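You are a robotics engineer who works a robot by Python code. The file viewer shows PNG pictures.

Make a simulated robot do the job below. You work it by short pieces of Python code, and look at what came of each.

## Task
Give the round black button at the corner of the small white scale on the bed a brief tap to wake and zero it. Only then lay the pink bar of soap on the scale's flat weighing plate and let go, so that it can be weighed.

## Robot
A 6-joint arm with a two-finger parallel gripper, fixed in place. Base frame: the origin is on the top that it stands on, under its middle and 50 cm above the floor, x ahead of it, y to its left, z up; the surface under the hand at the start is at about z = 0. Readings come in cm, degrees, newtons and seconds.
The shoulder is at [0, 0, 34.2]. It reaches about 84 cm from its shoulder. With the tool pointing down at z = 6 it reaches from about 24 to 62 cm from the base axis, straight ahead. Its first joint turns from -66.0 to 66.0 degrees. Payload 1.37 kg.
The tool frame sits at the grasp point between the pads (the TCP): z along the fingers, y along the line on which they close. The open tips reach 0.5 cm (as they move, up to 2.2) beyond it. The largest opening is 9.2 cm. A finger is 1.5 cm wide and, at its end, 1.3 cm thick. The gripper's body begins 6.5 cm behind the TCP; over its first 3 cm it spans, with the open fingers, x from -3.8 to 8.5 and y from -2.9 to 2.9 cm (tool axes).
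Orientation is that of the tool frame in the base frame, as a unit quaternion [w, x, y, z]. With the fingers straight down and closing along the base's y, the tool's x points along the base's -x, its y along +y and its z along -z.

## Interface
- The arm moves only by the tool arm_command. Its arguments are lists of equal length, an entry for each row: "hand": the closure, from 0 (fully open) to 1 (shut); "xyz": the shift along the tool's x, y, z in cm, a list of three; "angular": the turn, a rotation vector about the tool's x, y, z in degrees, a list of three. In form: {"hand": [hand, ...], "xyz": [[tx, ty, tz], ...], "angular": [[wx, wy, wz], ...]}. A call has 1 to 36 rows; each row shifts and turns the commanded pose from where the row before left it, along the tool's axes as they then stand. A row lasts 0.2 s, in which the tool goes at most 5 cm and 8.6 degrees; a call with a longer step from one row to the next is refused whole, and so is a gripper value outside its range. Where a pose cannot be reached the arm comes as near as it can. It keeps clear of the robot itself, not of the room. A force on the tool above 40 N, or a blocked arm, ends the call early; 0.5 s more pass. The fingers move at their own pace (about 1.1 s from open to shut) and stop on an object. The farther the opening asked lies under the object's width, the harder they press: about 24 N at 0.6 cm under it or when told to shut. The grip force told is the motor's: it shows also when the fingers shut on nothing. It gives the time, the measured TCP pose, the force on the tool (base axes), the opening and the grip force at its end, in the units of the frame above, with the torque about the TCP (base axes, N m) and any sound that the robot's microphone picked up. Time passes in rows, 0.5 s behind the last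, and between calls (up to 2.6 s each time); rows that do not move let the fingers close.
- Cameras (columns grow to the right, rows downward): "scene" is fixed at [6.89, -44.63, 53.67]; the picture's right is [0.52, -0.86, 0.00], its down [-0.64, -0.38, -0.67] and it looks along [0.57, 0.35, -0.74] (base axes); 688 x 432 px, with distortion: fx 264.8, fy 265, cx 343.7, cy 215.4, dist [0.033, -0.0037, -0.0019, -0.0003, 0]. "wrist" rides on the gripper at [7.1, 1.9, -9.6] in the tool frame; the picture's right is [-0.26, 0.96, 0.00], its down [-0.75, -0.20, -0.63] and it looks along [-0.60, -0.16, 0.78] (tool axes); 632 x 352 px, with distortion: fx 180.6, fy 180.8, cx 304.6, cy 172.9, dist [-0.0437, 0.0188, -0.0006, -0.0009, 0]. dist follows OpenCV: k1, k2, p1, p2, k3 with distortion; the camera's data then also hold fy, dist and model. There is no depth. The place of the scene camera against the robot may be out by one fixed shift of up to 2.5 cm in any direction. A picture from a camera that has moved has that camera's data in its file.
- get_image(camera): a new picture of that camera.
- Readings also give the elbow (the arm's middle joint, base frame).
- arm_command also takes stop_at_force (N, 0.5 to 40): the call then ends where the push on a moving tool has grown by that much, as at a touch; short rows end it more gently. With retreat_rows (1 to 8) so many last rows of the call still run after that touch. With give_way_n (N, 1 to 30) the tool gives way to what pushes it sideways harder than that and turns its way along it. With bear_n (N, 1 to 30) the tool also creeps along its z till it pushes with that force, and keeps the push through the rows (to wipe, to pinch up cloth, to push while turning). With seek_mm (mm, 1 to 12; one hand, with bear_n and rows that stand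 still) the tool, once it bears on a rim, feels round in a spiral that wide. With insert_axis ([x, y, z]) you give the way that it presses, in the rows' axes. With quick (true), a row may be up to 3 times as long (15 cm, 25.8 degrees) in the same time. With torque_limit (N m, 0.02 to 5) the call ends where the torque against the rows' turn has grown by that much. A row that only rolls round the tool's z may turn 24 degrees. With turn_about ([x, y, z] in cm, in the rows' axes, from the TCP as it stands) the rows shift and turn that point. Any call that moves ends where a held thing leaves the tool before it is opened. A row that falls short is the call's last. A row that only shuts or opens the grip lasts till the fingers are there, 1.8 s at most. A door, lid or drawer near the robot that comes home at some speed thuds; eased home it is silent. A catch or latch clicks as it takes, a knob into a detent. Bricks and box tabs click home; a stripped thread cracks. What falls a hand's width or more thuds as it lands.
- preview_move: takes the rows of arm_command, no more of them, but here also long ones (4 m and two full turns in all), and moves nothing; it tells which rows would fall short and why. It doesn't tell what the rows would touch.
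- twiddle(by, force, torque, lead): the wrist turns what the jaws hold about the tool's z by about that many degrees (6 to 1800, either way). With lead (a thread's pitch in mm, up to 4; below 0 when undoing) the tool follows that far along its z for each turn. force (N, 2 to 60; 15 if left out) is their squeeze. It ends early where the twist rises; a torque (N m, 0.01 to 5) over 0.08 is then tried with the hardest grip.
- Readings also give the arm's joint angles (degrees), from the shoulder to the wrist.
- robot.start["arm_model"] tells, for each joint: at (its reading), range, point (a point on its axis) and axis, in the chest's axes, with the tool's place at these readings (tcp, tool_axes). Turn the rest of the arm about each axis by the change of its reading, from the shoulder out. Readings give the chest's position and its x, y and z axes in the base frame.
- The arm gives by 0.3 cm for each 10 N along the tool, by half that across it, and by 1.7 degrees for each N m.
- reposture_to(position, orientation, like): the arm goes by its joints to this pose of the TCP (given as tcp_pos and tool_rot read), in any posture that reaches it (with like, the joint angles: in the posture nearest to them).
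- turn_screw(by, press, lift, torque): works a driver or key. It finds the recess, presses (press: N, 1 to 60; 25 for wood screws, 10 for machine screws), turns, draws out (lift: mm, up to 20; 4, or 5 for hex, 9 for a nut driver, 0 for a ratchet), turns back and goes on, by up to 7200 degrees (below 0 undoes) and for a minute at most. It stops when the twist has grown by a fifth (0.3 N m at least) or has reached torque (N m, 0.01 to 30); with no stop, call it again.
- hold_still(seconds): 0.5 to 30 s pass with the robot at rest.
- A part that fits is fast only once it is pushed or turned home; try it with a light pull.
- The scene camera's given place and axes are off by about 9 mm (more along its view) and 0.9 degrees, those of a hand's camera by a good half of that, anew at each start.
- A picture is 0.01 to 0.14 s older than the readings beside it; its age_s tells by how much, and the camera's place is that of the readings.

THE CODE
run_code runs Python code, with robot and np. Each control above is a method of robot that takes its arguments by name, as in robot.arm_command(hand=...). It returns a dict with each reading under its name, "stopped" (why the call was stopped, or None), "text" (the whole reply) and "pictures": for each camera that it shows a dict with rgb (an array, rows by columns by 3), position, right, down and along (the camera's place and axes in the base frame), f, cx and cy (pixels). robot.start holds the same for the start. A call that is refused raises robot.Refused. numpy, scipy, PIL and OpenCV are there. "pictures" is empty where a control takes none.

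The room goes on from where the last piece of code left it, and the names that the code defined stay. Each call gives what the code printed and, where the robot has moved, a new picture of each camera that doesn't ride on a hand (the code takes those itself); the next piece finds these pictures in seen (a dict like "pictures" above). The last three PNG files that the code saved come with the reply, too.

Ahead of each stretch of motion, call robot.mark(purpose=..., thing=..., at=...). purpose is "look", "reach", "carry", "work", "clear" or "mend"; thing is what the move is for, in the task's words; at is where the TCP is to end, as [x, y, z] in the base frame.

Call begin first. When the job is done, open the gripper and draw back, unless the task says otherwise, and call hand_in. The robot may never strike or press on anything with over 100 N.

Request:
begin()

```text
The code runs in /workdir/runs/start0.
t: 0.0
tcp_pos: [32.36, -15.07, 26.23]
tool_rot: [0.0, 0.0, 1.0, 0.0]
wrist_force: [-0.2, -0.2, 0.5]
ft_torque: [0.0, -0.01, 0.02]
finger_gap: 9.2
finger_force: 0.0
joint angles: [24.8, 22.2, 0.0, 120.7, 0.0, 37.1, -24.8]
elbow: [15.08, -6.73, 66.29]
chest position: [-0.05, 0.04, 34.31]
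chest axes: [[1.0, -0.0004, 0.0], [0.0004, 1.0, 0.0], [0.0, 0.0, 1.0]]
at 0 s; pictures: scene
```

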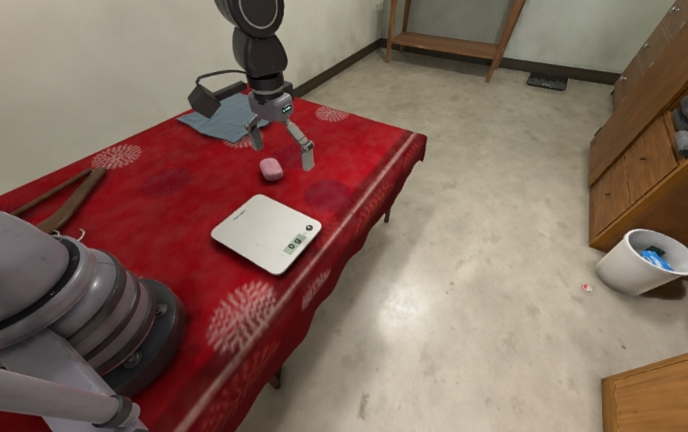

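```python
from PIL import Image
import cv2
print({k:v for k,v in robot.start.items() if k not in ('pictures',)})
s=robot.get_image(camera='scene'); w=robot.get_image(camera='wrist')
S=s['pictures']['scene']; W=w['pictures']['wrist']
for P in (S,W): print({k:v for k,v in P.items() if k!='rgb'})
Image.fromarray(S['rgb']).crop((190,130,350,290)).resize((960,960),Image.BICUBIC).save('s.png')
Image.fromarray(W['rgb']).resize((1264,704),Image.BICUBIC).save('w.png')
```

```text
{'stopped': None, 'text': 't: 0.0\ntcp_pos: [32.36, -15.07, 26.23]\ntool_rot: [0.0, 0.0, 1.0, 0.0]\nwrist_force: [-0.2, -0.2, 0.5]\nft_torque: [0.0, -0.01, 0.02]\nfinger_gap: 9.2\nfinger_force: 0.0\njoint angles: [24.8, 22.2, 0.0, 120.7, 0.0, 37.1, -24.8]\nelbow: [15.08, -6.73, 66.29]\nchest position: [-0.05, 0.04, 34.31]\nchest axes: [[1.0, -0.0004, 0.0], [0.0004, 1.0, 0.0], [0.0, 0.0, 1.0]]', 't': 0.0, 'tcp_pos': [32.36, -15.07, 26.23], 'tool_rot': [0.0, 0.0, 1.0, 0.0], 'wrist_force': [-0.2, -0.2, 0.5], 'ft_torque': [0.0, -0.01, 0.02], 'finger_gap': 9.2, 'finger_force': 0.0, 'joint angles': [24.8, 22.2, 0.0, 120.7, 0.0, 37.1, -24.8], 'elbow': [15.08, -6.73, 66.29], 'chest position': [-0.05, 0.04, 34.31], 'chest axes': [[1.0, -0.0004, 0.0], [0.0004, 1.0, 0.0], [0.0, 0.0, 1.0]], 'arm_model': {'at': [24.83, 22.2, 0.0, 120.7, -0.01, 37.09, -24.8], 'range': [[-64.0, 64.0], [-84.0, 118.0], [0.0, 0.0], [2.0, 147.0], [-164.0, 164.0], [-115.0, 115.0], [-172.0, 172.0]], 'point': [[0.0, 0.0, -12.2], [0.0, 0.0, 0.0], [3.69, -1.71, 9.96], [14.85, -6.87, 32.03], [21.99, -10.17, 26.68], [32.47, -15.02, 11.41], [32.47, -15.02, 4.61]], 'axis': [[0.0, 0.0, -1.0], [0.4199, 0.9076, 0.0], [0.0, 0.0, 0.0], [0.4199, 0.9076, 0.0], [0.5474, -0.2533, -0.7976], [0.4198, 0.9076, -0.0001], [0.0, -0.0001, -1.0]], 'slides': [False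, False, False, False, False, False, False], 'tcp': [32.47, -15.03, -7.99], 'tool_axes': [[-1.0, 0.0004, 0.0], [0.0004, 1.0, -0.0001], [0.0, -0.0001, -1.0]]}}
{'position': array([  6.89, -44.63,  53.67]), 'right': array([ 0.5164, -0.8564,  0.    ]), 'down': array([-0.6368, -0.384 , -0.6686]), 'along': array([ 0.5726,  0.3453, -0.7436]), 'f': 264.8, 'cx': 343.7, 'cy': 215.4, 'fy': 265.0, 'dist': array([ 0.033 , -0.0037, -0.0019, -0.0003,  0.    ]), 'model': 'radial', 'age_s': 0.022}
{'position': array([ 25.38, -13.07,  35.75]), 'right': array([2.637e-01, 9.646e-01, 8.000e-04]), 'down': array([ 0.7526, -0.2063,  0.6254]), 'along': array([ 0.6034, -0.1643, -0.7804]), 'f': 180.6, 'cx': 304.6, 'cy': 172.9, 'fy': 180.8, 'dist': array([-0.0437,  0.0188, -0.0006, -0.0009,  0.    ]), 'model': 'radial', 'age_s': 0.033}
at 0 s; pictures: s.png, w.png
```

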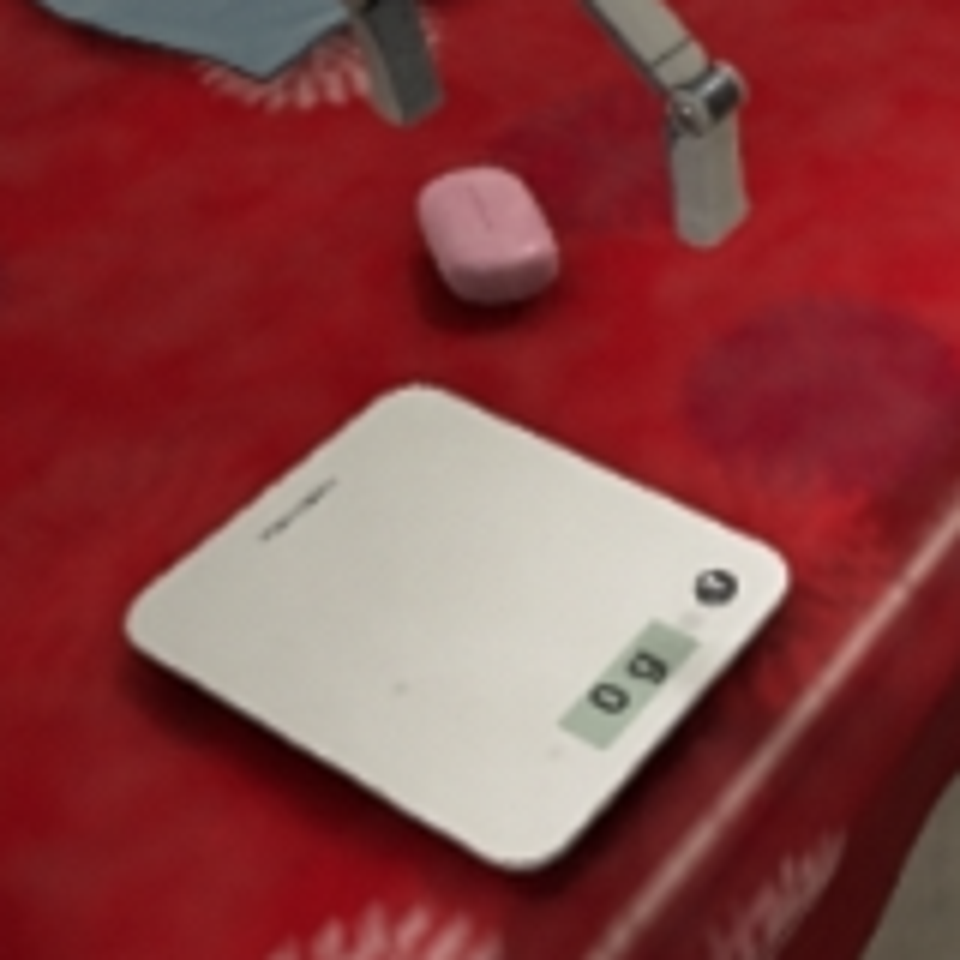

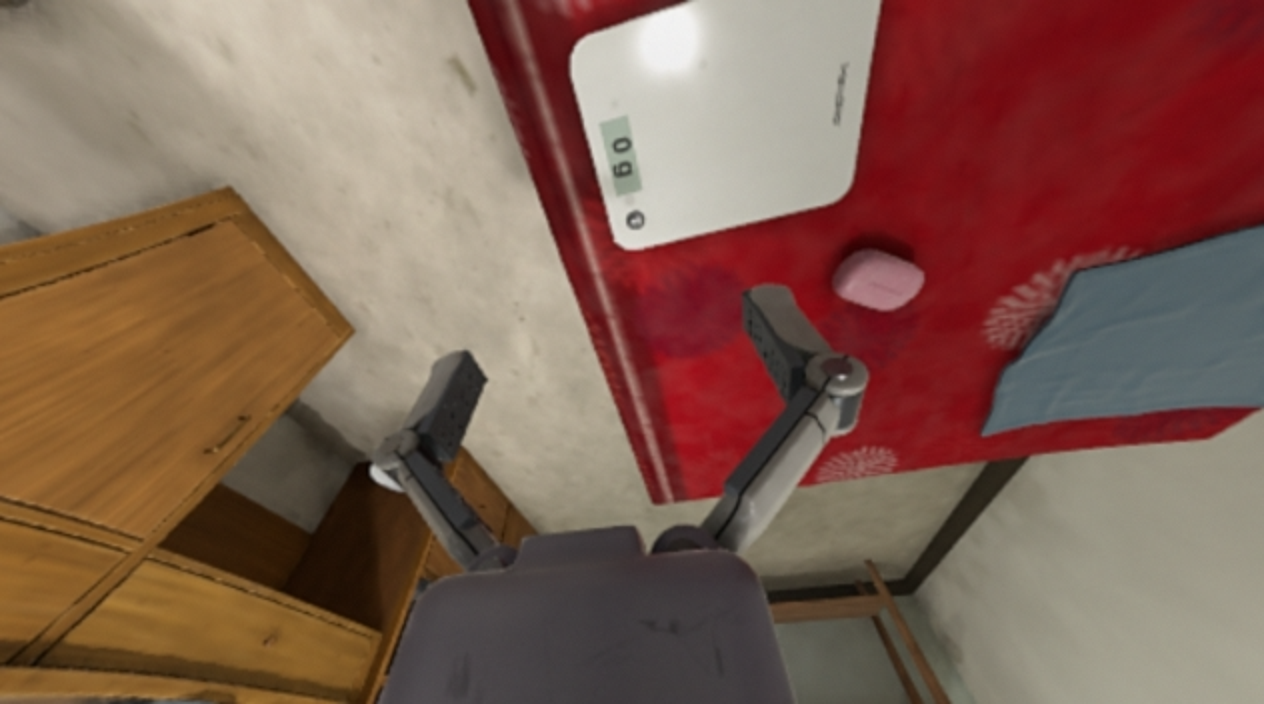

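```python
def ray(P,u,v):
    K=np.array([[P['f'],0,P['cx']],[0,P['fy'],P['cy']],[0,0,1.]])
    x,y=cv2.undistortPoints(np.array([[[u,v]]],float),K,np.array(P['dist']))[0,0]
    d=x*P['right']+y*P['down']+P['along']
    return np.array(P['position'],float),d/np.linalg.norm(d)
def onz(P,u,v,z):
    o,d=ray(P,u,v); return o+d*(z-o[2])/d[2]
def tri(*rs):
    A=sum(np.eye(3)-np.outer(d,d) for o,d in rs); b=sum((np.eye(3)-np.outer(d,d))@o for o,d in rs)
    p=np.linalg.solve(A,b); return p,[float(np.linalg.norm(np.cross(p-o,d))) for o,d in rs]
def proj(P,p):
    q=np.array(p,float)-P['position']; c=np.array([q@P['right'],q@P['down'],q@P['along']])
    K=np.array([[P['f'],0,P['cx']],[0,P['fy'],P['cy']],[0,0,1.]])
    return cv2.projectPoints(c[None],np.zeros(3),np.zeros(3),K,np.array(P['dist']))[0][0,0]
def crop(P,box,k,name):
    Image.fromarray(P['rgb']).crop(box).resize(((box[2]-box[0])*k,(box[3]-box[1])*k),Image.BICUBIC).save(name)
np.set_printoptions(precision=2,suppress=True)
sc=lambda x,y:(190+x/6-.5,130+y/6-.5)
wc=lambda x,y:(x/2-.5,y/2-.5)
for n,a,b in [('button',(716,587),(635,220)),('0',(609,700),(621,145)),('g',(648,667),(623,170)),('logo',(297,511),(841,94)),('soap',(487,235),(878,279)),('soap top',(482,208),(882,287)),('spot',(401,688),(703,64))]:
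    print(n,tri(ray(S,*sc(*a)),ray(W,*wc(*b))))
crop(W,(270,0,480,170),6,'w.png')
crop(S,(235,100,335,200),10,'s.png')
print(proj(S,[32.36,-15.07-5.2,25.7]),proj(S,[32.36,-15.07+5.2,25.7]))
print(proj(W,[32.36,-15.07-4.6,25.7]),proj(W,[32.36,-15.07+4.6,25.7]))
```

```text
button (array([ 38.68, -14.25,   0.62]), [0.7973185328469591, 0.7973185328469539])
0 (array([ 31.79, -13.97,   0.68]), [0.7025508902584124, 0.7025508902584147])
g (array([ 33.86, -14.3 ,   0.64]), [0.7530083705134412, 0.7530083705134378])
logo (array([32.42,  3.6 ,  1.75]), [0.6045468573893875, 0.6045468573893814])
soap (array([52.91, 11.37, -0.56]), [0.7838622070159064, 0.7838622070158993])
soap top (array([51.99, 10.1 ,  2.29]), [0.7841372449770004, 0.7841372449769942])
spot (array([27.86, -6.57,  1.14]), [0.651059530771735, 0.6510595307717383])
[296.96 173.68] [250.21 154.13]
[242.54 177.4 ] [371.52 148.66]
at 0 s; pictures: w.png, s.png
```

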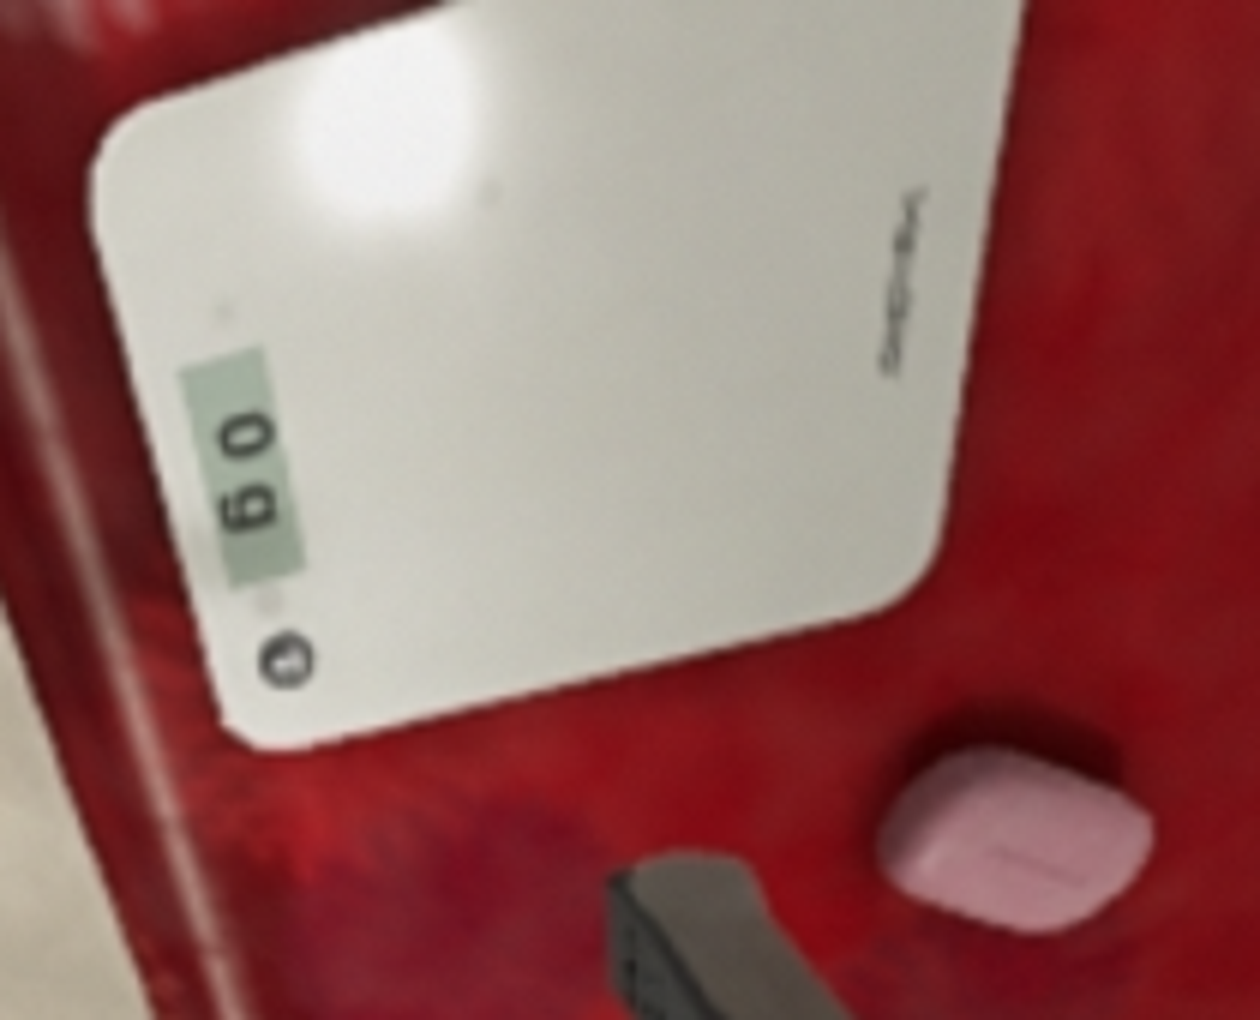

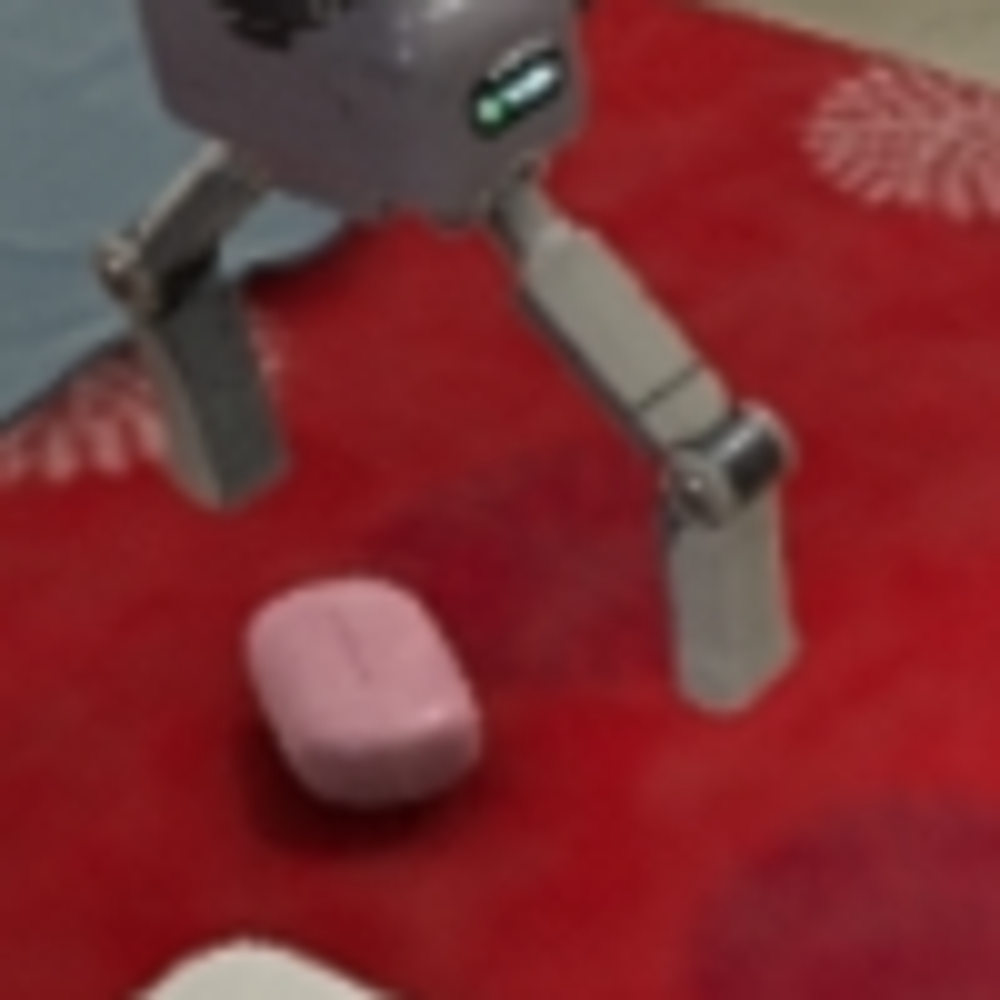

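```python
from scipy.spatial.transform import Rotation as Rot
def Rq(q): return Rot.from_quat([q[1],q[2],q[3],q[0]])
cur={'p':np.array(robot.start['tcp_pos']),'R':Rq(robot.start['tool_rot']),'h':0.0}
R0=Rq([0,0,1,0])
def rows_from(poses,start=None):
    st=start or cur
    p,R=st['p'],st['R']; H=[];X=[];A=[]
    for q,Q,h in poses:
        X.append([float(v) for v in R.inv().apply(np.array(q)-p)]); A.append([float(v) for v in (R.inv()*Q).as_rotvec(degrees=True)]); H.append(float(h)); p,R=np.array(q,float),Q
    return dict(hand=H,xyz=X,angular=A)
def line(p1,R1,h1,n,start=None,hfast=False):
    st=start or cur; out=[]
    rv=(st['R'].inv()*R1).as_rotvec()
    for i in range(1,n+1):
        t=i/n; s=t*t*(3-2*t)
        out.append((st['p']+(np.array(p1)-st['p'])*s, st['R']*Rot.from_rotvec(rv*s), h1 if hfast else st['h']+(h1-st['h'])*t))
    return out
def go(poses,**kw):
    r=robot.arm_command(**rows_from(poses),**kw)
    if r['stopped']: cur.update(p=np.array(r['tcp_pos']),R=Rq(r['tool_rot']),h=poses[-1][2])
    else: cur.update(p=np.array(poses[-1][0],float),R=poses[-1][1],h=poses[-1][2])
    print(r['text']); return r
bW=(270+286/6-.5,660/6-.5)
for z in (1,2,3): print(onz(W,*bW,z))
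tgt=[38.2,-13.6,11.0]
robot.mark(purpose='reach',thing='round black button of the scale',at=[38.2,-13.6,4.5])
r=go(line(tgt,R0,1.0,8,hfast=True))
W2=robot.get_image(camera='wrist')['pictures']['wrist']
print({k:v for k,v in W2.items() if k!='rgb'})
crop(W2,(0,0,632,352),2,'w.png')
```

```text
[ 37.77 -13.9    1.  ]
[ 37.41 -13.88   2.  ]
[ 37.05 -13.86   3.  ]
t: 2.0
tcp_pos: [38.38, -13.57, 11.05]
tool_rot: [-0.002, 0.0, 1.0, 0.0]
wrist_force: [0.9, 1.0, 0.5]
ft_torque: [-0.01, 0.0, 0.01]
finger_gap: 0.0
finger_force: 19.2
joint angles: [19.4, 47.8, 0.0, 113.0, -0.2, 19.4, -19.2]
elbow: [27.22, -9.41, 56.05]
joints allow a turn about the tool's z of: [190.0, -150.0]
chest position: [-0.05, 0.04, 34.31]
chest axes: [[1.0, 0.0, 0.0], [0.0, 1.0, 0.0], [0.0, 0.0, 1.0]]
{'position': array([ 31.25, -11.59,  20.66]), 'right': array([ 0.26,  0.96, -0.  ]), 'down': array([ 0.76, -0.21,  0.62]), 'along': array([ 0.6 , -0.16, -0.78]), 'f': 180.6, 'cx': 304.6, 'cy': 172.9, 'fy': 180.8, 'dist': array([-0.04,  0.02, -0.  , -0.  ,  0.  ]), 'model': 'radial', 'age_s': 0.03}
at 2 s; pictures: scene, w.png
```

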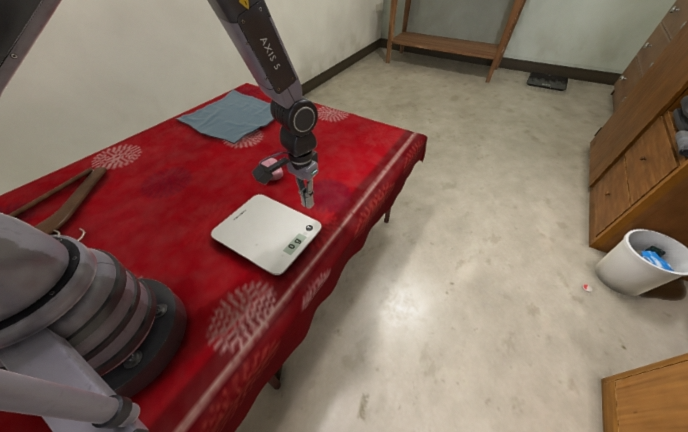

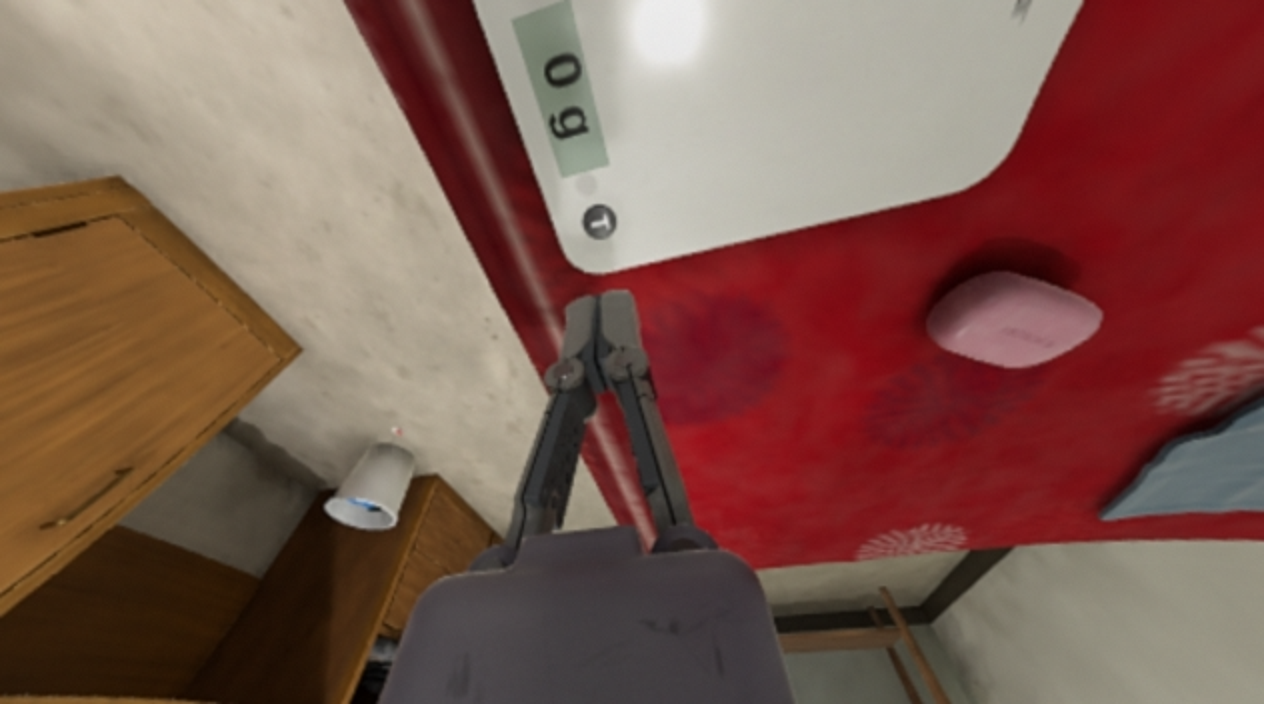

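```python
S2=seen['scene']
crop(W2,(250,70,350,200),8,'a.png')
crop(W2,(450,115,570,205),8,'b.png')
crop(S2,(280,175,340,255),12,'c.png')
w6=lambda x,y:(270+x/6-.5,y/6-.5)
for n,a,b in [('button',(286,660),(599.5,221.5)),('0',(246,434),(562,70)),('lcd1',(178,371),(512,20)),('lcd2',(229,589),(562,178)),('lcd3',(307,569),(610,164)),('logo',(888,378),(1018,18)),('soaptext',(1035,866),(1028,334)),('soap',(1016,840),(1014,319))]:
    print(n,tri(ray(W,*w6(*a)),ray(W2,*wc(*b))))
for z in (1,2,3): print(onz(W2,*wc(599.5,221.5),z))
for dz in (0,1,2,2.2): print(dz,proj(W2,[38.38-.75,-13.57,11.05-dz]),proj(W2,[38.38,-13.57,11.05-dz]))
```

```text
button (array([ 37.49, -13.88,   1.76]), [0.01112632434579432, 0.011126324345785537])
0 (array([ 30.89, -13.53,   2.33]), [0.004373946169897825, 0.004373946169896486])
lcd1 (array([ 28.94, -14.89,   2.27]), [0.02456021265777269, 0.024560212657769302])
lcd2 (array([ 34.94, -15.07,   1.7 ]), [0.007885082034125003, 0.00788508203412998])
lcd3 (array([ 34.94, -12.64,   1.82]), [0.03383067356087255, 0.03383067356086528])
logo (array([34.01,  3.52,  2.45]), [0.03224209763852344, 0.032242097638517105])
soaptext (array([50.51,  9.81,  3.24]), [0.11301707942035799, 0.11301707942034923])
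soap (array([49.93,  9.58,  2.32]), [0.1033634597188825, 0.10336345971888426])
[ 37.72 -13.97   1.  ]
[ 37.39 -13.85   2.  ]
[ 37.06 -13.73   3.  ]
0 [301.08 161.33] [304.15 170.21]
1 [301.31 153.04] [304.18 161.67]
2 [301.52 145.74] [304.22 154.1 ]
2.2 [301.56 144.38] [304.22 152.7 ]
at 2 s; pictures: a.png, b.png, c.png
```

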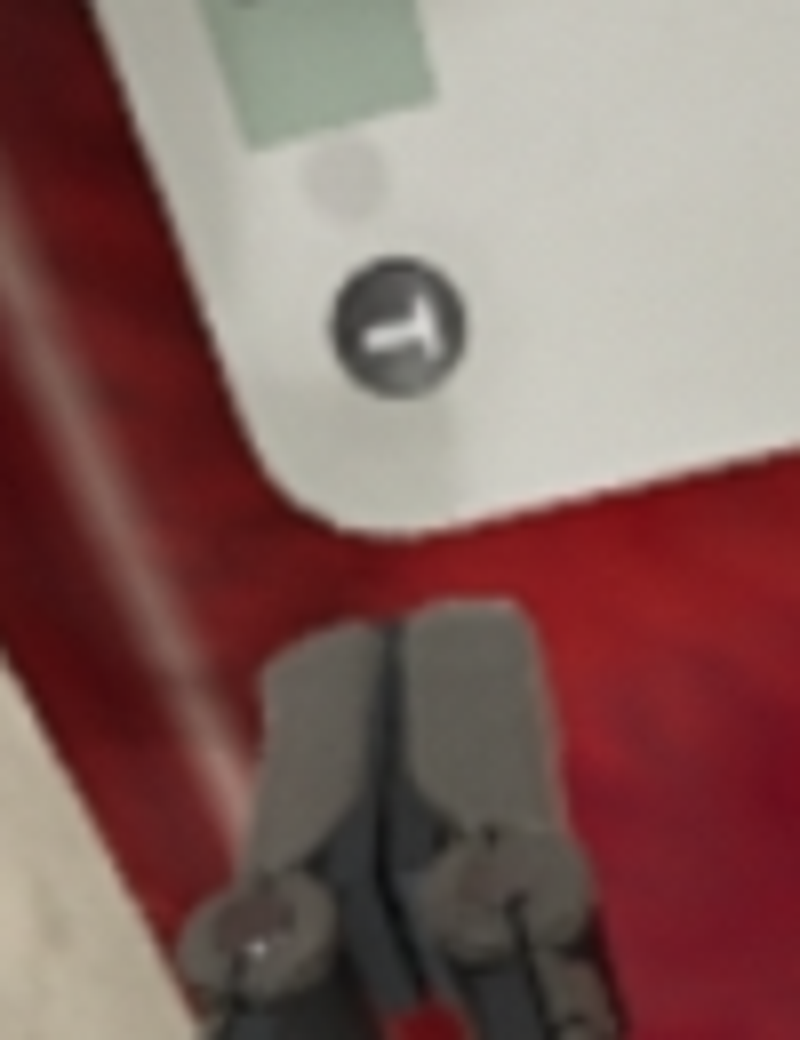

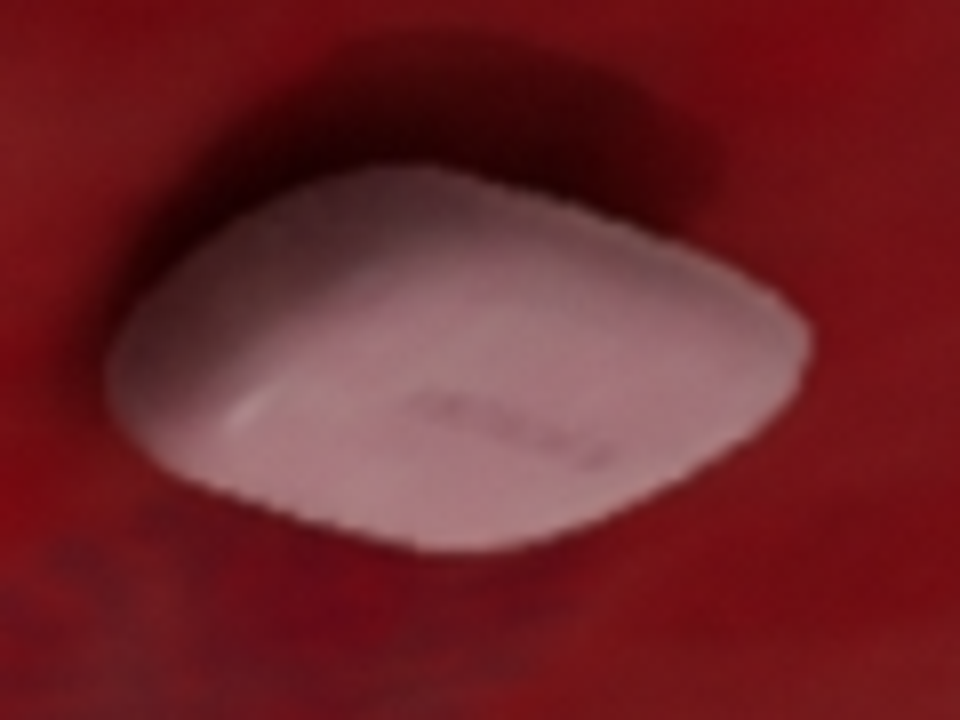

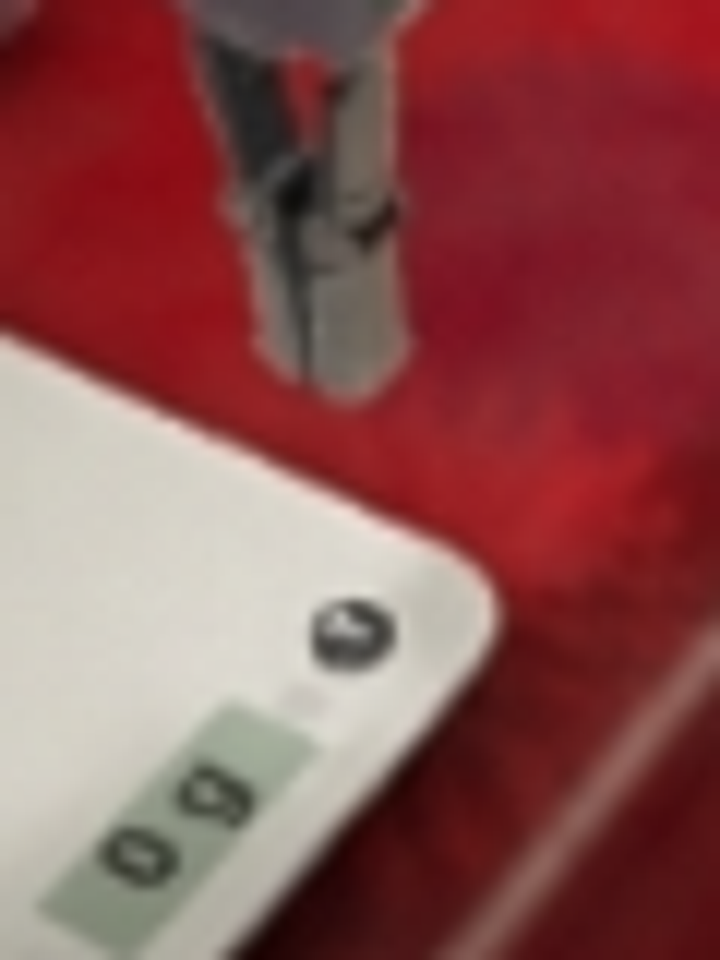

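```python
r=go(line([37.4,-13.65,5.6],R0,1.0,5))
W3=robot.get_image(camera='wrist')['pictures']['wrist']
print({k:v for k,v in W3.items() if k!='rgb'})
crop(W3,(250,70,350,200),8,'a.png')
crop(W3,(0,0,632,352),2,'w.png')
S3=robot.get_image(camera='scene')['pictures']['scene']
crop(S3,(280,175,340,255),12,'c.png')
```

```text
t: 3.3
tcp_pos: [37.48, -13.63, 5.58]
tool_rot: [-0.002, 0.0, 1.0, 0.0]
wrist_force: [-0.3, 0.4, 0.5]
ft_torque: [-0.02, -0.04, 0.01]
finger_gap: 0.0
finger_force: 20.2
joint angles: [20.0, 55.5, 0.0, 113.0, -0.4, 11.6, -19.6]
elbow: [29.32, -10.84, 51.8]
joints allow a turn about the tool's z of: [190.0, -150.0]
chest position: [-0.05, 0.04, 34.31]
chest axes: [[1.0, 0.0, 0.0], [0.0, 1.0, 0.0], [0.0, 0.0, 1.0]]
{'position': array([ 30.27, -11.66,  15.17]), 'right': array([ 0.26,  0.97, -0.  ]), 'down': array([ 0.76, -0.2 ,  0.62]), 'along': array([ 0.6 , -0.16, -0.78]), 'f': 180.6, 'cx': 304.6, 'cy': 172.9, 'fy': 180.8, 'dist': array([-0.04,  0.02, -0.  , -0.  ,  0.  ]), 'model': 'radial', 'age_s': 0.038}
at 3 s; pictures: scene, a.png, w.png, c.png
```

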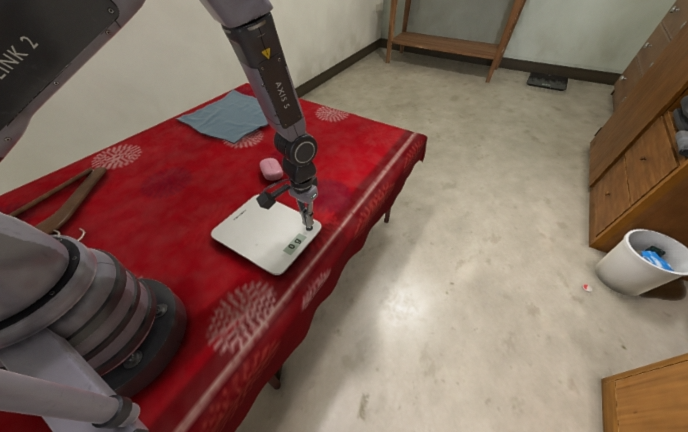

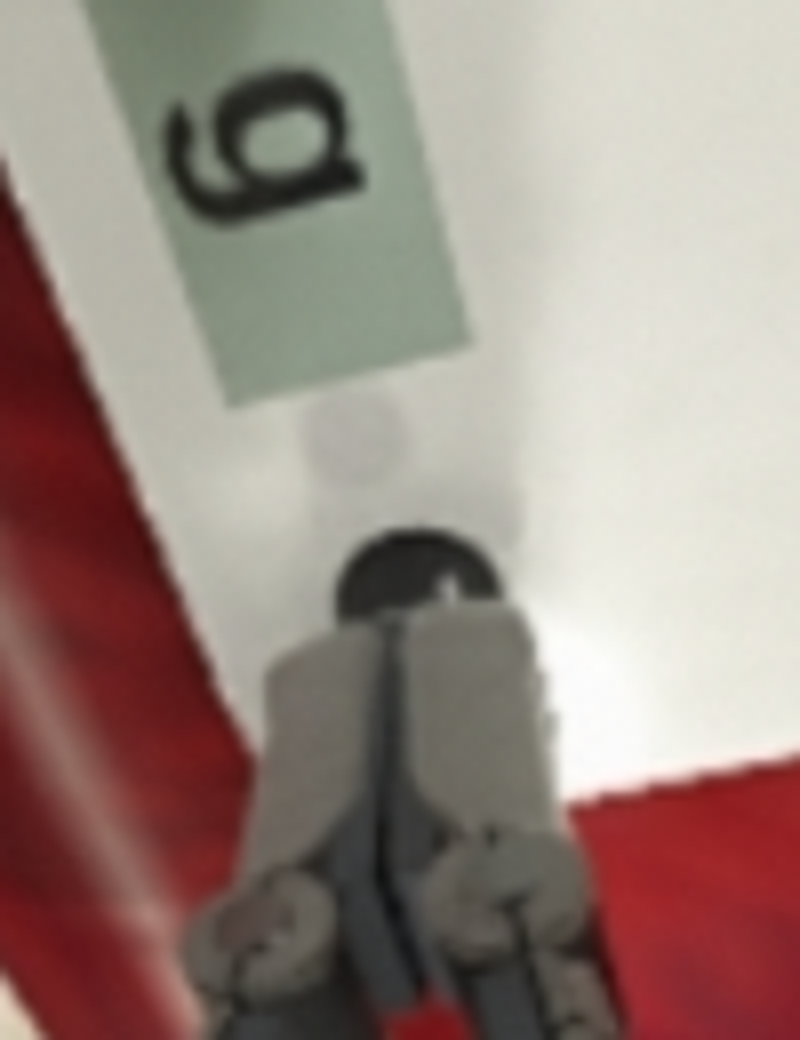

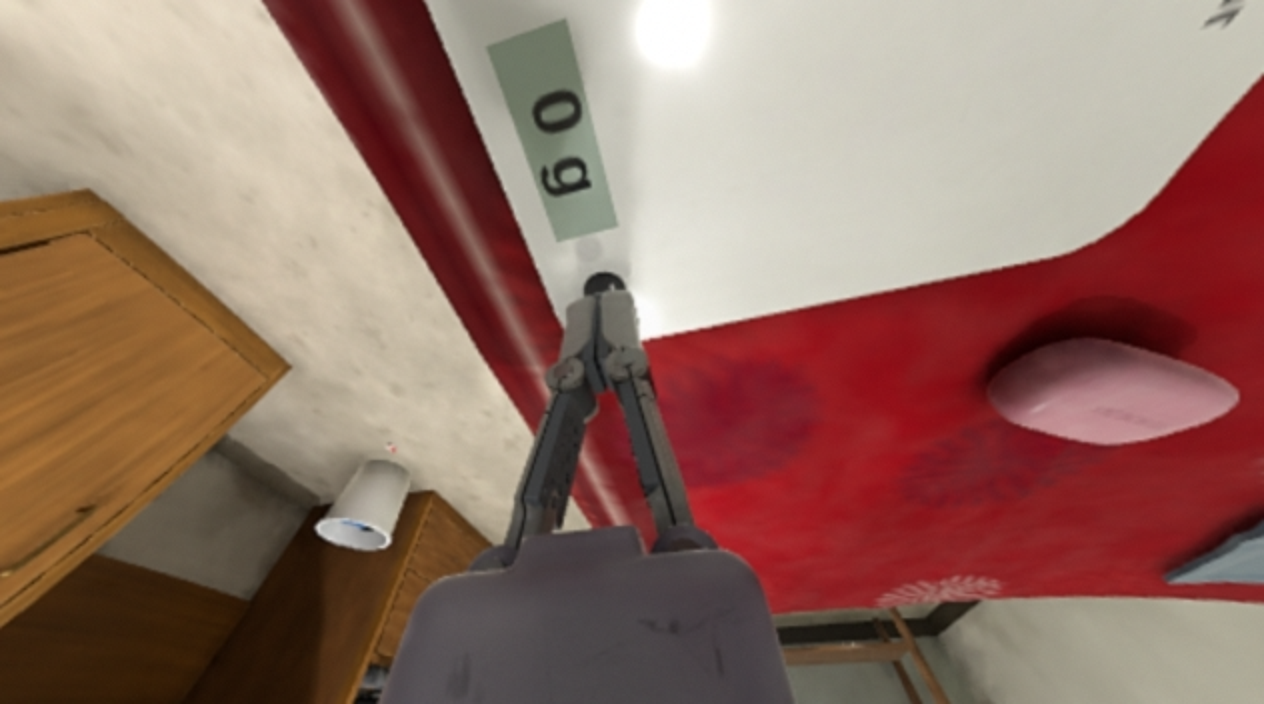

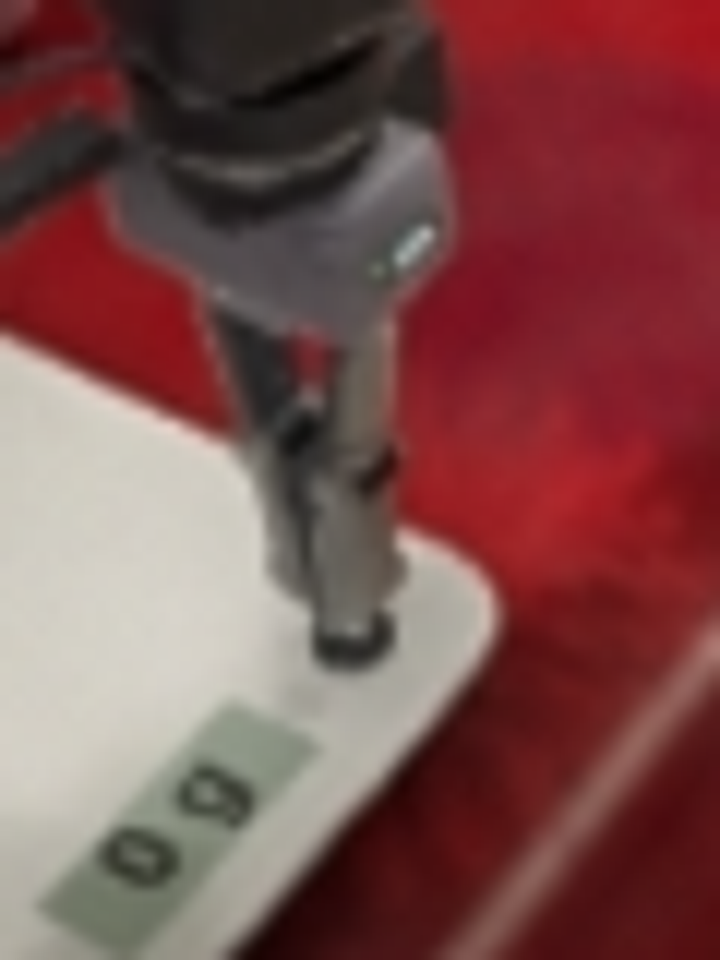

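```python
a8=lambda x,y:(250+x/8-.5,70+y/8-.5)
for n,a,b,c in [('button',(286,660),(398,327),(419,610)),('lcd2',(229,589),(252,153),(228,409)),('lcd3',(307,569),(438,98),(473,344)),('dot',(268,600),(346,177),(356,437))]:
    print(n,tri(ray(W,*w6(*a)),ray(W2,*a8(*b)),ray(W3,*a8(*c))), tri(ray(W2,*a8(*b)),ray(W3,*a8(*c)))[0], tri(ray(W,*w6(*a)),ray(W3,*a8(*c)))[0])
for z in (3.4,3.6,3.8): print(onz(W3,*a8(390,618),z))
print(onz(W3,*a8(335,612),2.3),onz(W3,*a8(503,600),2.3),onz(W3,*a8(410,528),2.3))
```

```text
button (array([ 37.3 , -13.83,   2.35]), [0.04207541343559554, 0.02256214085009858, 0.03145031682177954]) [ 37.24 -13.79   2.52] [ 37.31 -13.85   2.33]
lcd2 (array([ 34.9 , -15.02,   1.99]), [0.05331180493677496, 0.051970676834801346, 0.047413325249861804]) [ 34.8  -14.91   2.43] [ 34.89 -15.04   2.04]
lcd3 (array([ 34.88, -12.64,   2.13]), [0.030917162448696914, 0.019139311702289188, 0.023764888382066852]) [ 34.83 -12.61   2.33] [ 34.93 -12.65   2.  ]
dot (array([ 35.47, -13.96,   2.07]), [0.040259516417869665, 0.028585610477877957, 0.04180248128994155]) [ 35.38 -13.89   2.39] [ 35.54 -13.98   1.9 ]
[ 36.76 -13.92   3.4 ]
[ 36.65 -13.88   3.6 ]
[ 36.54 -13.85   3.8 ]
[ 37.16 -14.66   2.3 ] [ 37.47 -12.97   2.3 ] [ 36.45 -13.66   2.3 ]
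at 3 s; pictures: none, as the robot has not moved
```

```python
robot.mark(purpose='work',thing='round black button of the scale',at=[37.4,-13.6,4.3])
dz=[0.3,0.25,0.2]+[0.15]*10+[-1.0,-2.0,-1.5]
xyz=[[0,0,d] for d in dz]; xyz[0]=[0.08,0.04,0.3]
r=robot.arm_command(hand=[1.0]*len(dz),xyz=xyz,angular=[[0,0,0]]*len(dz),stop_at_force=4.0,retreat_rows=3)
print(r['text'],r['stopped'])
cur.update(p=np.array(r['tcp_pos']),R=Rq(r['tool_rot']),h=1.0)
W4=robot.get_image(camera='wrist')['pictures']['wrist']
crop(W4,(0,0,632,352),2,'w.png')
crop(W4,(240,10,360,160),7,'a.png')
```

```text
t: 7.0
tcp_pos: [37.38, -13.49, 8.52]
tool_rot: [-0.002, 0.0, 1.0, 0.0]
wrist_force: [-0.1, 0.4, 0.2]
ft_torque: [0.0, -0.02, -0.02]
finger_gap: 0.0
finger_force: 19.7
joint angles: [19.9, 50.9, 0.0, 114.4, -0.3, 14.8, -19.7]
elbow: [28.3, -9.84, 54.12]
joints allow a turn about the tool's z of: [190.0, -150.0]
a touch in row 11; it went on from row 14
chest position: [-0.05, 0.04, 34.31]
chest axes: [[1.0, 0.0, 0.0], [0.0, 1.0, 0.0], [0.0, 0.0, 1.0]]
heard: click None
at 7 s; pictures: scene, w.png, a.png
```

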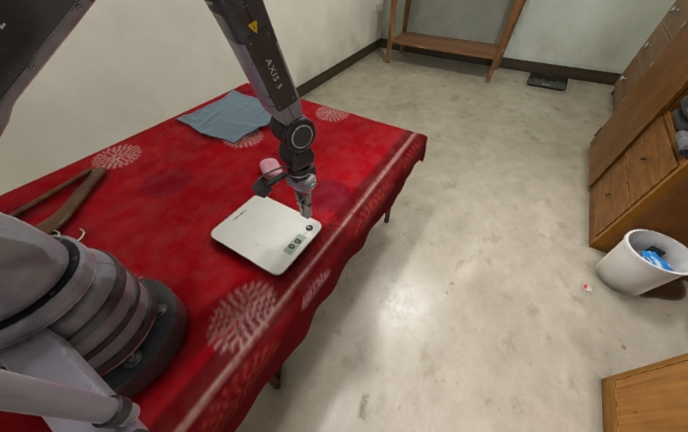

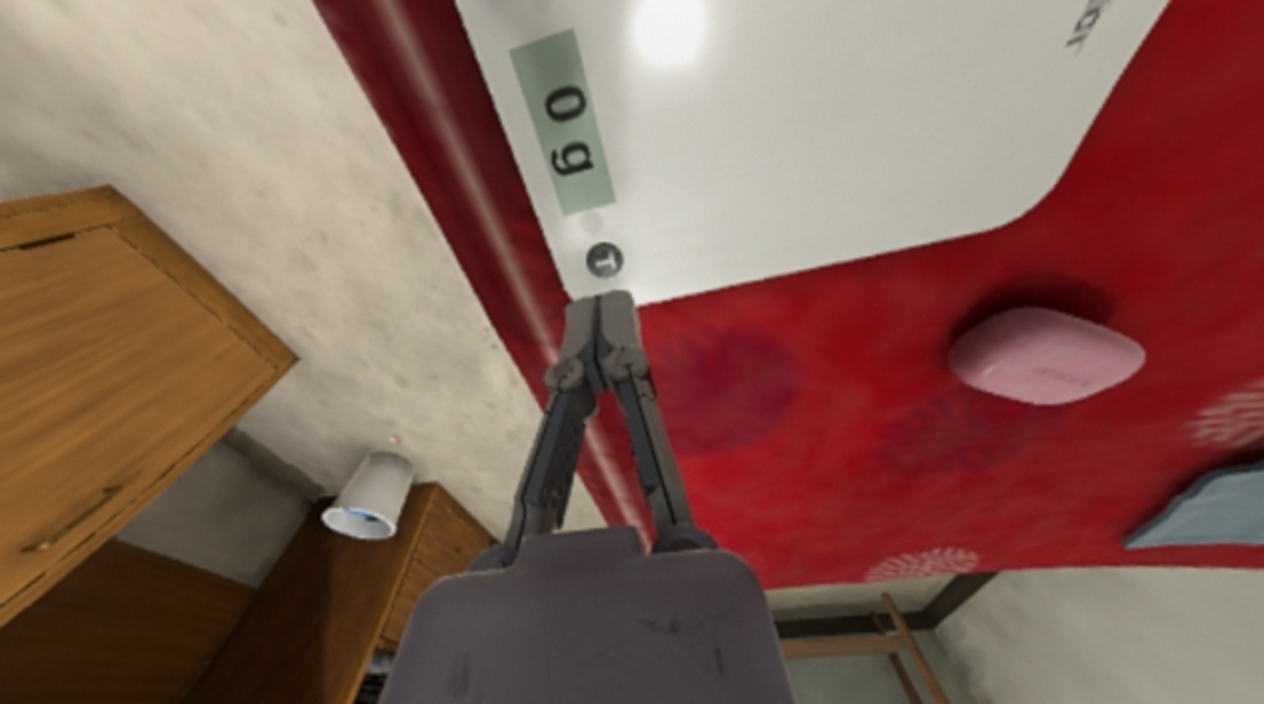

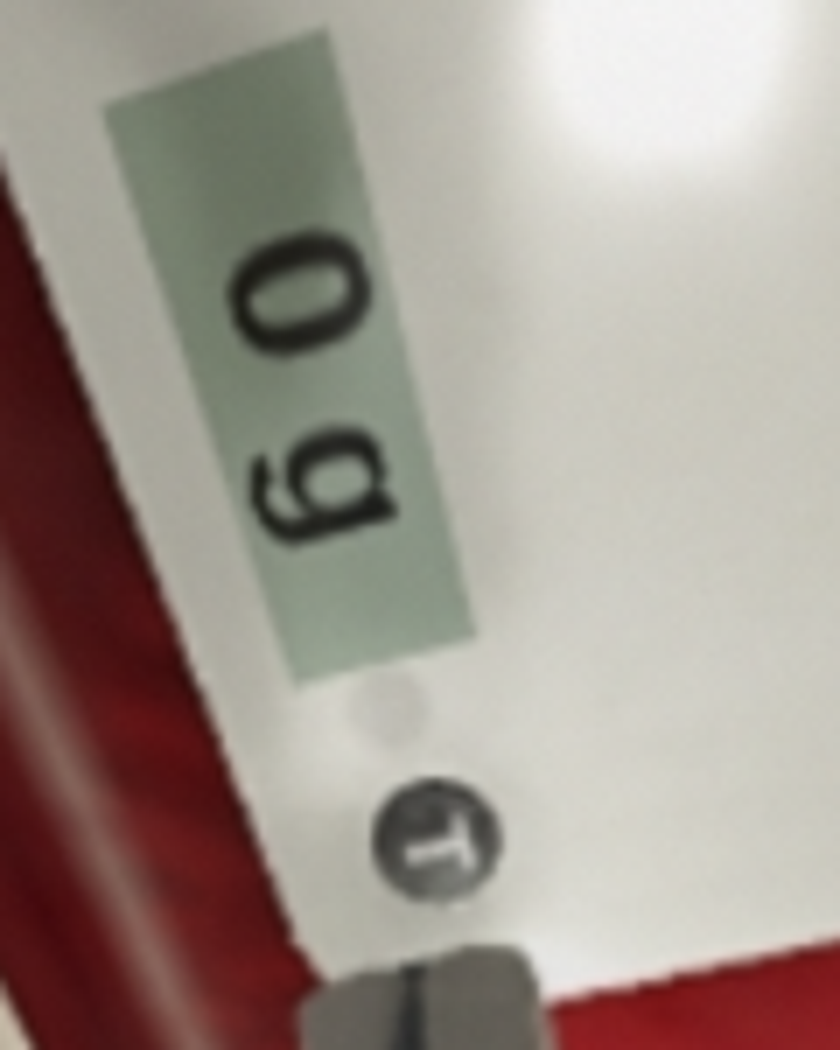

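```python
from scipy.optimize import least_squares
from scipy import ndimage as ndi
def soapmask(P,c=(50,9.6,2)):
    im=cv2.resize(P['rgb'],None,fx=4,fy=4,interpolation=cv2.INTER_CUBIC).astype(float)
    m=(im[...,2]>0.42*im[...,0])&(im[...,0]>1.15*im[...,1])&(im[...,0]>45)
    m=ndi.binary_opening(m,iterations=4)
    l,n=ndi.label(m); u,v=proj(P,c); k=l[int(v*4+2),int(u*4+2)]
    return l==k
def pts(x,e1=0.45,e2=0.5):
    cx,cy,yaw,a,b,h,z0=x[:7]
    t,p=np.meshgrid(np.linspace(0,2*np.pi,120),np.linspace(-np.pi/2,np.pi/2,41))
    sp=lambda v,e:np.sign(v)*np.abs(v)**e
    X=a*sp(np.cos(p),e2)*sp(np.cos(t),e1);Y=b*sp(np.cos(p),e2)*sp(np.sin(t),e1);Z=z0+h/2+h/2*sp(np.sin(p),e2)
    c,s=np.cos(np.radians(yaw)),np.sin(np.radians(yaw))
    return np.stack([cx+c*X-s*Y,cy+s*X+c*Y,Z],-1).reshape(-1,3)
def projs(P,p):
    q=p-P['position']; c=np.stack([q@P['right'],q@P['down'],q@P['along']],-1)
    K=np.array([[P['f'],0,P['cx']],[0,P['fy'],P['cy']],[0,0,1.]])
    return cv2.projectPoints(c,np.zeros(3),np.zeros(3),K,np.array(P['dist']))[0][:,0]
D=np.stack([np.cos(np.linspace(0,2*np.pi,48,endpoint=False)),np.sin(np.linspace(0,2*np.pi,48,endpoint=False))])
def fit(Ps):
    sup=[]
    for P in Ps:
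        v,u=np.nonzero(soapmask(P)); sup.append(((np.stack([u,v],-1)+.5)/4-.5).dot(D).max(0))
    def res(x):
        p=pts(x,x[7],x[8]); return np.concatenate([(projs(P,p)@D).max(0)-s for P,s in zip(Ps,sup)]+[[x[6]*3]])
    o=least_squares(res,[50,9.6,50,4,2.7,3,0,.45,.5],diff_step=None,x_scale=[1,1,10,1,1,1,1,.2,.2])
    print(o.x,np.sqrt(np.mean(o.fun**2))); return o.x
x=fit([W,W2,W3,W4])
def ortho(P,z,x0,x1,y0,y1,k=20):
    xs=np.arange(x1,x0,-1/k); ys=np.arange(y1,y0,-1/k)
    Y,X=np.meshgrid(ys,xs); uv=projs(P,np.stack([X,Y,0*X+z],-1).reshape(-1,3)).reshape(*X.shape,2).astype(np.float32)
    return cv2.remap(P['rgb'],uv[...,0],uv[...,1],cv2.INTER_CUBIC)
Image.fromarray(np.hstack([ortho(W,2.1,20,60,-20,20,16),ortho(S,2.1,20,60,-20,20,16)])).save('o.png')
```

```text
[50.5   9.84 57.08  4.67  2.87  3.53  0.2   0.62  0.82] 0.5502501995514772
at 7 s; pictures: o.png
```

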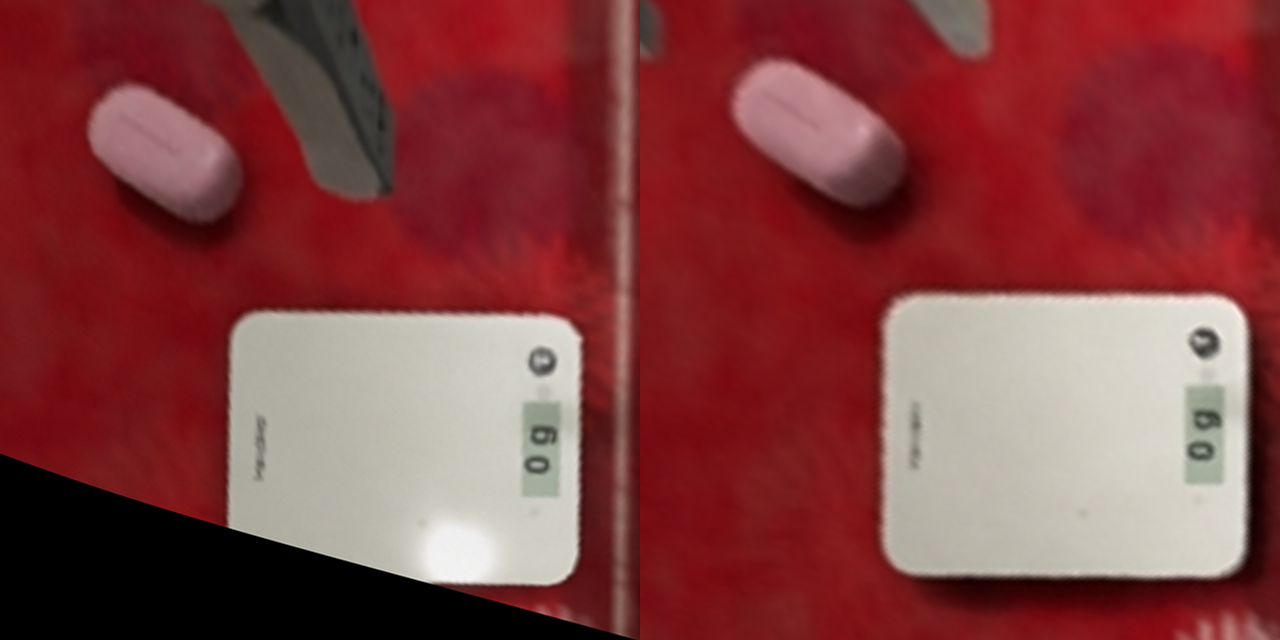

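```python
Rg=Rot.from_euler('z',56,degrees=True)*R0
poses=line([50.3,9.9,8.0],Rg,0.0,11,hfast=True)
poses=[(p+np.array([0,0,2.0*np.sin(np.pi*(i+1)/11)]),R,h) for i,(p,R,h) in enumerate(poses)]
print(robot.preview_move(**rows_from(poses+[(np.array([50.3,9.9,2.4]),Rg,0),(np.array([50.3,9.9,9]),Rg,0),(np.array([32,-4,9]),Rg,0),(np.array([32,-4,4.3]),Rg,0)]))['text'])
robot.mark(purpose='reach',thing='pink bar of soap',at=[50.3,9.9,2.4])
r=go(poses)
W5=robot.get_image(camera='wrist')['pictures']['wrist']
crop(W5,(0,0,632,352),2,'w.png')
x=fit([W,W2,W3,W4,W5])
Image.fromarray(ortho(W5,2.0,40,60,0,20,40)).save('o.png')
```

```text
every row is in reach
t: 9.6
tcp_pos: [50.31, 9.83, 8.0]
tool_rot: [0.004, -0.471, 0.882, -0.002]
wrist_force: [0.3, 0.2, 0.5]
ft_torque: [-0.01, 0.02, 0.04]
finger_gap: 9.19
finger_force: 0.1
joint angles: [-11.1, 61.0, 0.0, 84.7, -0.3, 33.9, -44.8]
elbow: [32.33, 6.18, 48.81]
joints allow a turn about the tool's z of: [210.0, -120.0]
chest position: [-0.05, 0.04, 34.31]
chest axes: [[1.0, 0.0, 0.0], [0.0, 1.0, 0.0], [0.0, 0.0, 1.0]]
[50.64 10.02 57.31  4.45  2.89  3.77 -0.09  0.59  0.79] 0.6761492770595666
at 10 s; pictures: scene, w.png, o.png
```

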